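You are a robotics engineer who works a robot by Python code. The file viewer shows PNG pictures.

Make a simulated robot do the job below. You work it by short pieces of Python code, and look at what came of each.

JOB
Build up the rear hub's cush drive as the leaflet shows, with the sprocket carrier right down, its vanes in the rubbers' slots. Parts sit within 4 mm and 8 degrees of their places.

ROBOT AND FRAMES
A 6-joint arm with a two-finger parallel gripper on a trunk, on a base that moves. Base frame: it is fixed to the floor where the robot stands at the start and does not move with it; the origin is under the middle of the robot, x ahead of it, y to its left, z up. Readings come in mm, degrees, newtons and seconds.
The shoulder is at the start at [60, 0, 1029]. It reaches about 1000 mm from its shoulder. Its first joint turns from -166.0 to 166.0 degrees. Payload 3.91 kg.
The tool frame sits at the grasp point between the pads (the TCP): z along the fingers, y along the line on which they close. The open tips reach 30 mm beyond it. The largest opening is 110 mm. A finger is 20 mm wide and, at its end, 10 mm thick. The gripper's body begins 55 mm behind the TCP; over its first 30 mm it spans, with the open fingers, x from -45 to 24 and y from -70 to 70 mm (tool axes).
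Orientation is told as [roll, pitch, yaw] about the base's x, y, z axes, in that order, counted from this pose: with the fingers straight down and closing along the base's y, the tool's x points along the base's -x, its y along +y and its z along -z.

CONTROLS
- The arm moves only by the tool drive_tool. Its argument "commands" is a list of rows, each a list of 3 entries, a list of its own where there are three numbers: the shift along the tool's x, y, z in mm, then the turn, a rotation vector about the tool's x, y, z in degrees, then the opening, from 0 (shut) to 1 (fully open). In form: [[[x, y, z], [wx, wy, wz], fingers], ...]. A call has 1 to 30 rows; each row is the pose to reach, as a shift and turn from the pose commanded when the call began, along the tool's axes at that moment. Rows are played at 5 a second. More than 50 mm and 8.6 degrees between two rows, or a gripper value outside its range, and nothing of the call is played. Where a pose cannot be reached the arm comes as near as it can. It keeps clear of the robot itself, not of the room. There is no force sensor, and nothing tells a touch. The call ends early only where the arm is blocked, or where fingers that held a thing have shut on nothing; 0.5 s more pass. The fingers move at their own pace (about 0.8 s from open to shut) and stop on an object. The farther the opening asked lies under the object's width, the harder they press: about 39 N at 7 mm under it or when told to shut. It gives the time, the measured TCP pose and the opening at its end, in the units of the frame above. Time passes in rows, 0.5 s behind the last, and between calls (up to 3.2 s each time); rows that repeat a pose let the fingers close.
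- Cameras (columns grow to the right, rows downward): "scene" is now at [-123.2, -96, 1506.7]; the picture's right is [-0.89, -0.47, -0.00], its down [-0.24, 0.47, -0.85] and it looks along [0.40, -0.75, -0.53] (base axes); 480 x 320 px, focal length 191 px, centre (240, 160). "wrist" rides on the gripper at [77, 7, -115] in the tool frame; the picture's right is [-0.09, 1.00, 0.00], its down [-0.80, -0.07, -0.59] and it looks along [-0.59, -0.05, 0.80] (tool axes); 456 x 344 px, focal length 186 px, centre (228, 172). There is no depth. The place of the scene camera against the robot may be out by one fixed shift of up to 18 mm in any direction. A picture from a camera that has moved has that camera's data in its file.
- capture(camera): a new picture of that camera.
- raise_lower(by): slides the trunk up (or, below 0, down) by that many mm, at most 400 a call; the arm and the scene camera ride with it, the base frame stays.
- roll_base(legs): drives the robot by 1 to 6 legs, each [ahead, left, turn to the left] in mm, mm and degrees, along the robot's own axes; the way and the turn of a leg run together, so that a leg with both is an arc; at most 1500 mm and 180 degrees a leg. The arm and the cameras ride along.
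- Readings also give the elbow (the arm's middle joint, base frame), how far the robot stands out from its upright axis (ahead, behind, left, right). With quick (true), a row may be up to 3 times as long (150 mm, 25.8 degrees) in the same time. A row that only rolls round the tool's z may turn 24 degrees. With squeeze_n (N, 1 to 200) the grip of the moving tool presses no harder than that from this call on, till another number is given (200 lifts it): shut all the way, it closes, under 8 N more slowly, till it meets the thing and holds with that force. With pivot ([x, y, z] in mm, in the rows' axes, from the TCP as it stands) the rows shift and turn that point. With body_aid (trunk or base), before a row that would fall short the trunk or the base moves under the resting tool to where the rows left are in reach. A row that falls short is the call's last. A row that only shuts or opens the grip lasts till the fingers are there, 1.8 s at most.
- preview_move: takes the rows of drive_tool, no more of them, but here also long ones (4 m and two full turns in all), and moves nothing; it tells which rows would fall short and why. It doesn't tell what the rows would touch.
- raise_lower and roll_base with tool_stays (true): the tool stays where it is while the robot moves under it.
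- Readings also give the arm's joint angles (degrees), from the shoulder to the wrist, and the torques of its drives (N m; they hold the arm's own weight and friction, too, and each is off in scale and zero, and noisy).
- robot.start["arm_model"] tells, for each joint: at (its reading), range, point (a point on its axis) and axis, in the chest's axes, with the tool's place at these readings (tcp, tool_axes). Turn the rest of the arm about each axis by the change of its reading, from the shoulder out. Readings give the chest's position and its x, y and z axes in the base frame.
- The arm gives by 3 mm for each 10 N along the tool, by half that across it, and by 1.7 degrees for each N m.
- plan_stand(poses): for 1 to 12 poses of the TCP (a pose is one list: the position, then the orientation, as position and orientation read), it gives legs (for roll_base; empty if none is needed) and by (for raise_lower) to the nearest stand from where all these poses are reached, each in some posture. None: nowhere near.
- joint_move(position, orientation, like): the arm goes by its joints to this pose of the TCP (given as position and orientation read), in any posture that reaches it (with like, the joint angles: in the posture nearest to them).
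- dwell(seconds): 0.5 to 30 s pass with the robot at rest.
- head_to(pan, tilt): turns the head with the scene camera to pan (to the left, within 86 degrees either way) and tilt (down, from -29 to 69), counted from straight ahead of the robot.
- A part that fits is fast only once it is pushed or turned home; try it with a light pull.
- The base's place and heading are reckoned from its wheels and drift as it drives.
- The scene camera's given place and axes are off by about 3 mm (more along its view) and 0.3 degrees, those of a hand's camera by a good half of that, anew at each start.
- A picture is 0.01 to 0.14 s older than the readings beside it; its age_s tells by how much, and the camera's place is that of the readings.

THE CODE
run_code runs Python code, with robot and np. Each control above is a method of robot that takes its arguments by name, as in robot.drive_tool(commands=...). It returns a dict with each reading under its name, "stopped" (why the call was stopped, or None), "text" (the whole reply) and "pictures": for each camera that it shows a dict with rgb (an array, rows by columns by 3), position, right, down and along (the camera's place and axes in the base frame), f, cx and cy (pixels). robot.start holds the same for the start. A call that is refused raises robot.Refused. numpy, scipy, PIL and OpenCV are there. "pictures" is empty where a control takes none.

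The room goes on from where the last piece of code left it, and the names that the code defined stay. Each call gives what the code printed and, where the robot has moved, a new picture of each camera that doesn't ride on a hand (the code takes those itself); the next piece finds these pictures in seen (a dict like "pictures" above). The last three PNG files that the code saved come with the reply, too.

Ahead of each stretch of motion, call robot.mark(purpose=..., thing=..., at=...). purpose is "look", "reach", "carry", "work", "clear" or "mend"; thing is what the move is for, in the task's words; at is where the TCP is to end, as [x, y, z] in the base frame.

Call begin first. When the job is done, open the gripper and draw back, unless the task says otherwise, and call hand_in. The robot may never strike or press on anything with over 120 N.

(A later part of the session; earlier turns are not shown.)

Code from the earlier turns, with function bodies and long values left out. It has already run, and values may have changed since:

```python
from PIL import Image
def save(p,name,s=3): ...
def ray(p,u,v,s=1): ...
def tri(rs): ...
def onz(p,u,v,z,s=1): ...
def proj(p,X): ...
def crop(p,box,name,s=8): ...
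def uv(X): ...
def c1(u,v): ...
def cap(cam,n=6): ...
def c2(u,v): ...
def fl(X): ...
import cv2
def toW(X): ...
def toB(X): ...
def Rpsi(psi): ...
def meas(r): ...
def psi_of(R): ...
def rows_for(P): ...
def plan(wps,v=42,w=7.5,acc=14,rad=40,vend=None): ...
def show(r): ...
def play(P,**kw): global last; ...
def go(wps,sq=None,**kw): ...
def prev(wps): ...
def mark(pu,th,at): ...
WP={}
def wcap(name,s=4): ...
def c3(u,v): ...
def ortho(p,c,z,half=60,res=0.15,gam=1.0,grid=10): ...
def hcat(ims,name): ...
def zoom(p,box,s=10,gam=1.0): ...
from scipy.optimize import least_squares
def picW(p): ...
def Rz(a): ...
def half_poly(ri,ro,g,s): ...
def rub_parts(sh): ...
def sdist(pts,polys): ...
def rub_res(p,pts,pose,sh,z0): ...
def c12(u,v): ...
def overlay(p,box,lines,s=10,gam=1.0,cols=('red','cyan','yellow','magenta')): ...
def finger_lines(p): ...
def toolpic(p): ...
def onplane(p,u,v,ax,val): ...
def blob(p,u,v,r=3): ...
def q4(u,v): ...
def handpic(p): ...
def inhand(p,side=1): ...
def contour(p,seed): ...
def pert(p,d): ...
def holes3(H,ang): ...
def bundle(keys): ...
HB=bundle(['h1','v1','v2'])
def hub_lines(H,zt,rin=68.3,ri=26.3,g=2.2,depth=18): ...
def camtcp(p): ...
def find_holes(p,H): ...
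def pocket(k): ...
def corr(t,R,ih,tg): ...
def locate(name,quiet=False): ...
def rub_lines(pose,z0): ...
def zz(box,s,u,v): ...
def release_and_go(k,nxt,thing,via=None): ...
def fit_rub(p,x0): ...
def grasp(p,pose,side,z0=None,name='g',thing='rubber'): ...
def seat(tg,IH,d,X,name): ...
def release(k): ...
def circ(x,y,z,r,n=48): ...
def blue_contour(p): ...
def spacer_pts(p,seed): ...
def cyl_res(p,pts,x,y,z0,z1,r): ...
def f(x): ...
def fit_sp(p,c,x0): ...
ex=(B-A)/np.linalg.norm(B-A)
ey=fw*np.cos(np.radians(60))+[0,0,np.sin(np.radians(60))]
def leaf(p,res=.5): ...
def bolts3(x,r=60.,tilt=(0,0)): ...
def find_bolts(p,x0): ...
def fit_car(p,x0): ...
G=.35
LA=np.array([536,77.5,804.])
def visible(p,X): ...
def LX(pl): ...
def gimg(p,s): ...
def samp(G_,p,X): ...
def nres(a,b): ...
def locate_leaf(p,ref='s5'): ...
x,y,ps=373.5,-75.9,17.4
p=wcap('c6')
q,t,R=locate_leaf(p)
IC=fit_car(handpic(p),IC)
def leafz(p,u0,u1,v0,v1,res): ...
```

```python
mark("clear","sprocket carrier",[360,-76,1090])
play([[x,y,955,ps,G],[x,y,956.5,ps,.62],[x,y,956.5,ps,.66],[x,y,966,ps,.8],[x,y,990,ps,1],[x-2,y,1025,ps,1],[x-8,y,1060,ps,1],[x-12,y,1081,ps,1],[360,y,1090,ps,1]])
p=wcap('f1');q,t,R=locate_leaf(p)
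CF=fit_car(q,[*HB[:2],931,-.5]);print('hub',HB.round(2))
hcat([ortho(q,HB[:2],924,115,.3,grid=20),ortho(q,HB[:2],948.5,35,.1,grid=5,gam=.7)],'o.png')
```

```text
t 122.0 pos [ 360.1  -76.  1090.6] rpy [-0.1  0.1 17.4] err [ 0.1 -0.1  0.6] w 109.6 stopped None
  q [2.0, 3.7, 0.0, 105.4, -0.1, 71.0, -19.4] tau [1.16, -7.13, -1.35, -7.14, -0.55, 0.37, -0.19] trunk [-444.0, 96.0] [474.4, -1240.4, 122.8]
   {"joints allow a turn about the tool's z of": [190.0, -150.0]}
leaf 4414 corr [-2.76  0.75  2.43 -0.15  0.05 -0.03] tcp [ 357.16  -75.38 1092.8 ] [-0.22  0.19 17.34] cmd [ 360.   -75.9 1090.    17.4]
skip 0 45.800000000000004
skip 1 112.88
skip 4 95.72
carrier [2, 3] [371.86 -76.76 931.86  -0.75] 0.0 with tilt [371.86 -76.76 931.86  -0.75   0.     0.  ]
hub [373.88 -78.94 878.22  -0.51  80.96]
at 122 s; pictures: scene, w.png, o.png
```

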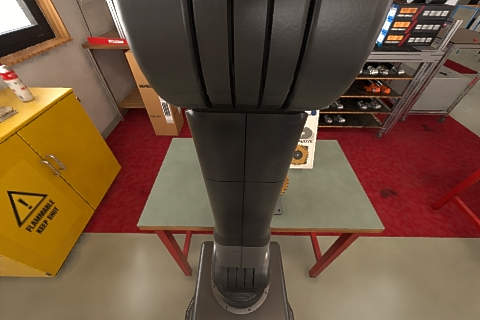

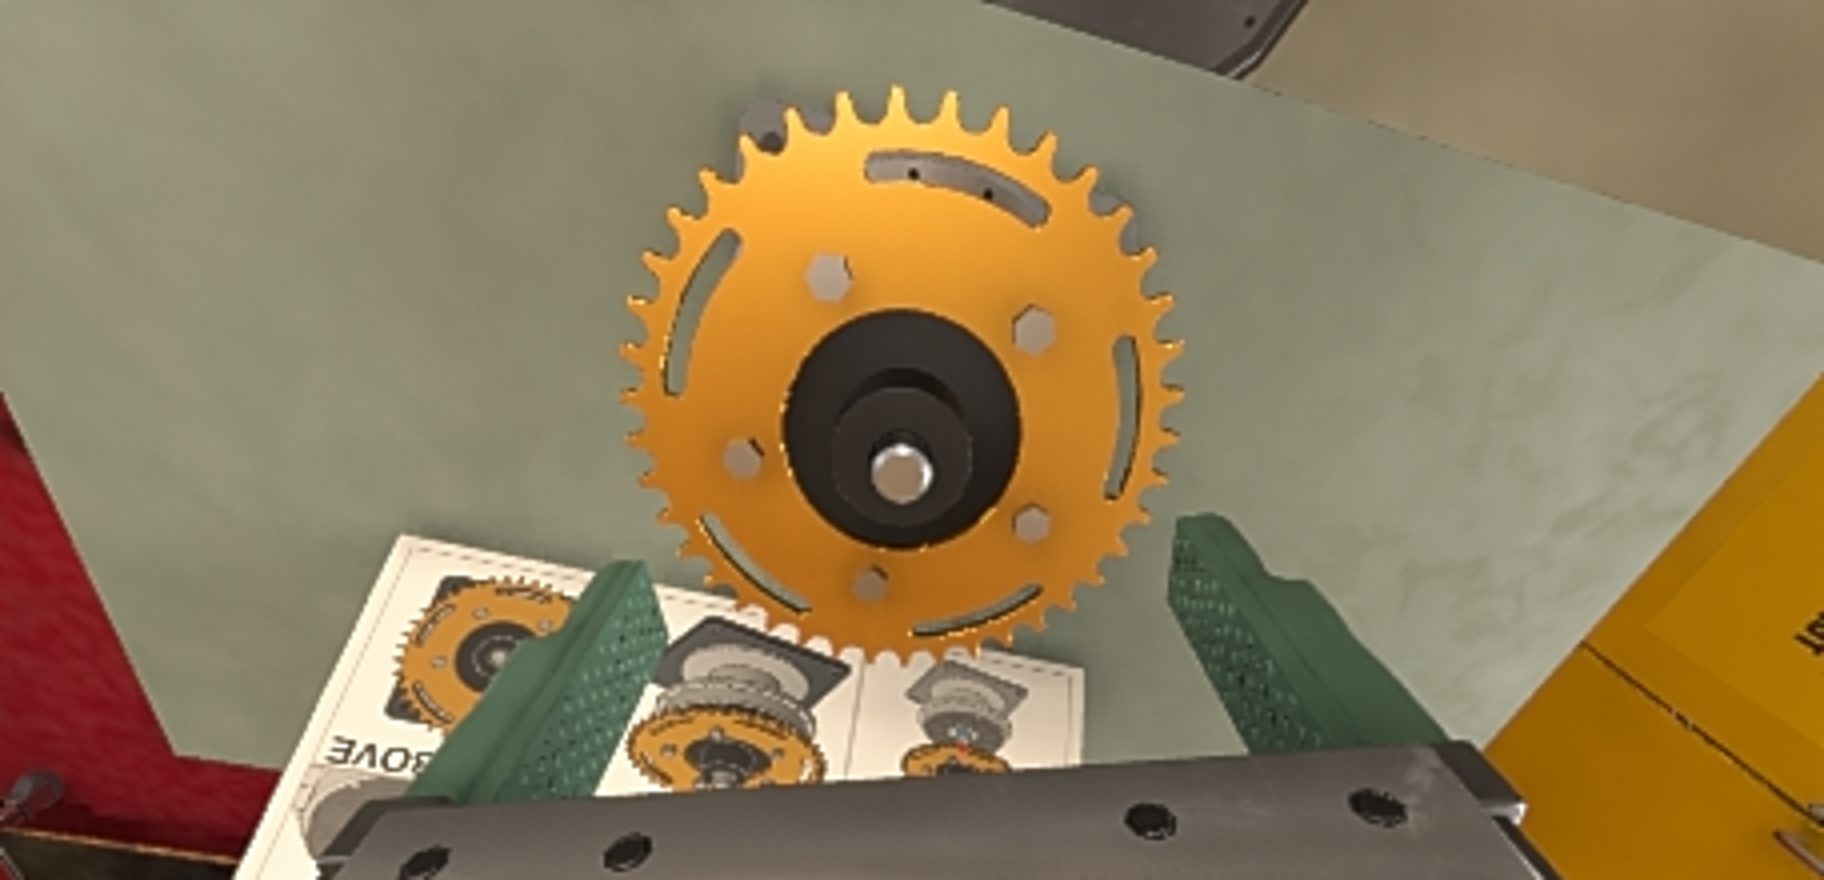

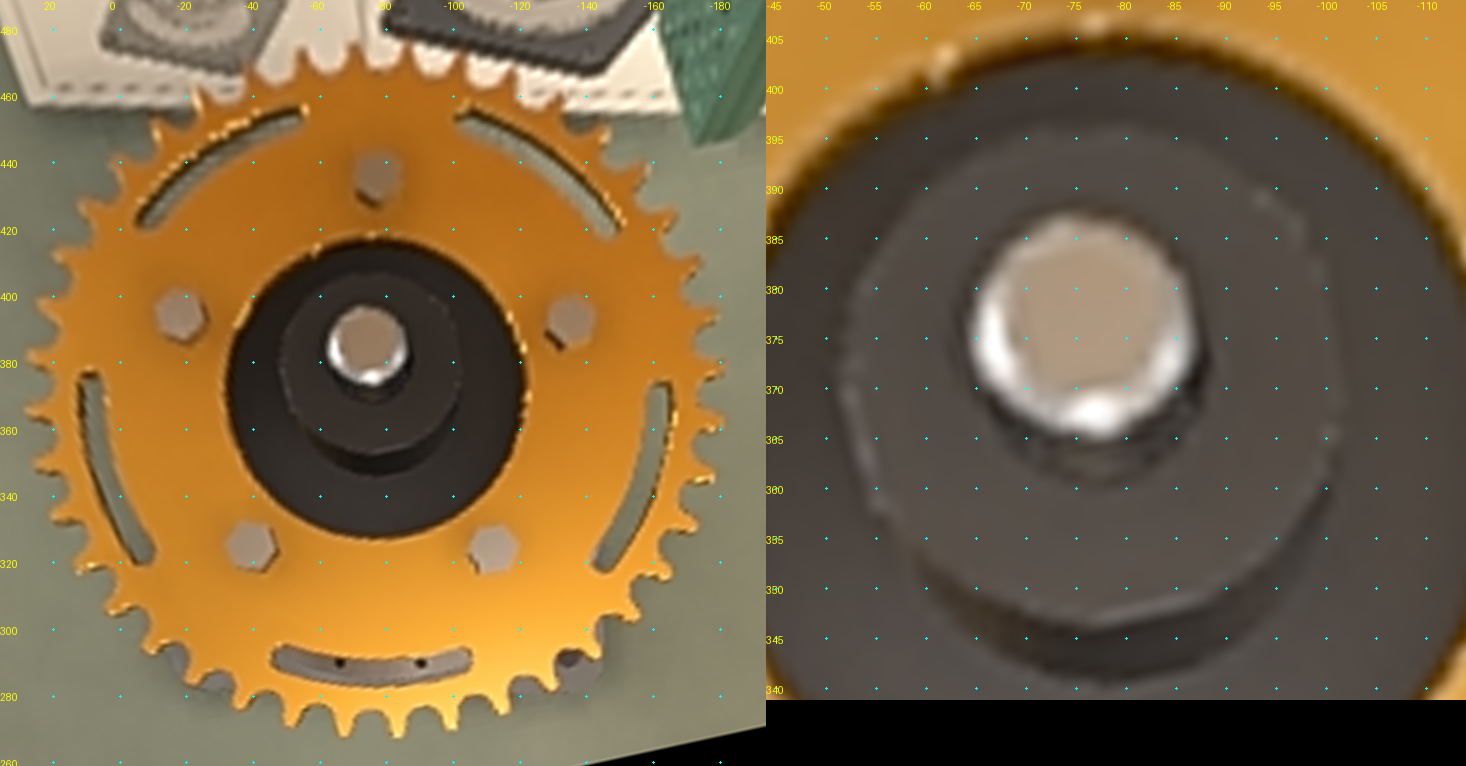

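```python
p=WP['f1']
Bh=np.array([blob(p,*q4(914,174),3),blob(p,*q4(988,194),3),q4(901,476)]);Xh=np.r_[holes3(HB,[190,170]),[[*HB[:2],963.3]]]
s=least_squares(lambda d:np.r_[((proj(pert(p,d),Xh)-Bh)/.25).ravel(),d[:3]/1.5,d[3:]/.1],np.zeros(6));q=pert(p,s.x)
Bb=np.array([q4(*a) for a in[(870,585),(1033,525),(1035,331),(829,277),(742,460)]])
s2=least_squares(lambda x:(proj(q,bolts3(x[:4],60,x[4:]))-Bb).ravel(),[374,-79,931,0,0,0])
print('carrier vs hub: dx,dy',(s2.x[:2]-HB[:2]).round(2),'bolt tops z',s2.x[2].round(1),'(931.0 when pressed) yaw',(s2.x[3]-HB[3]).round(2),'tilt',s2.x[4:].round(2))
```

```text
carrier vs hub: dx,dy [0.52 0.05] bolt tops z 931.5 (931.0 when pressed) yaw -0.28 tilt [0.   0.74]
at 122 s; pictures: none, as the robot has not moved
```

Request:
hand_in()

```text
Handed in.
```

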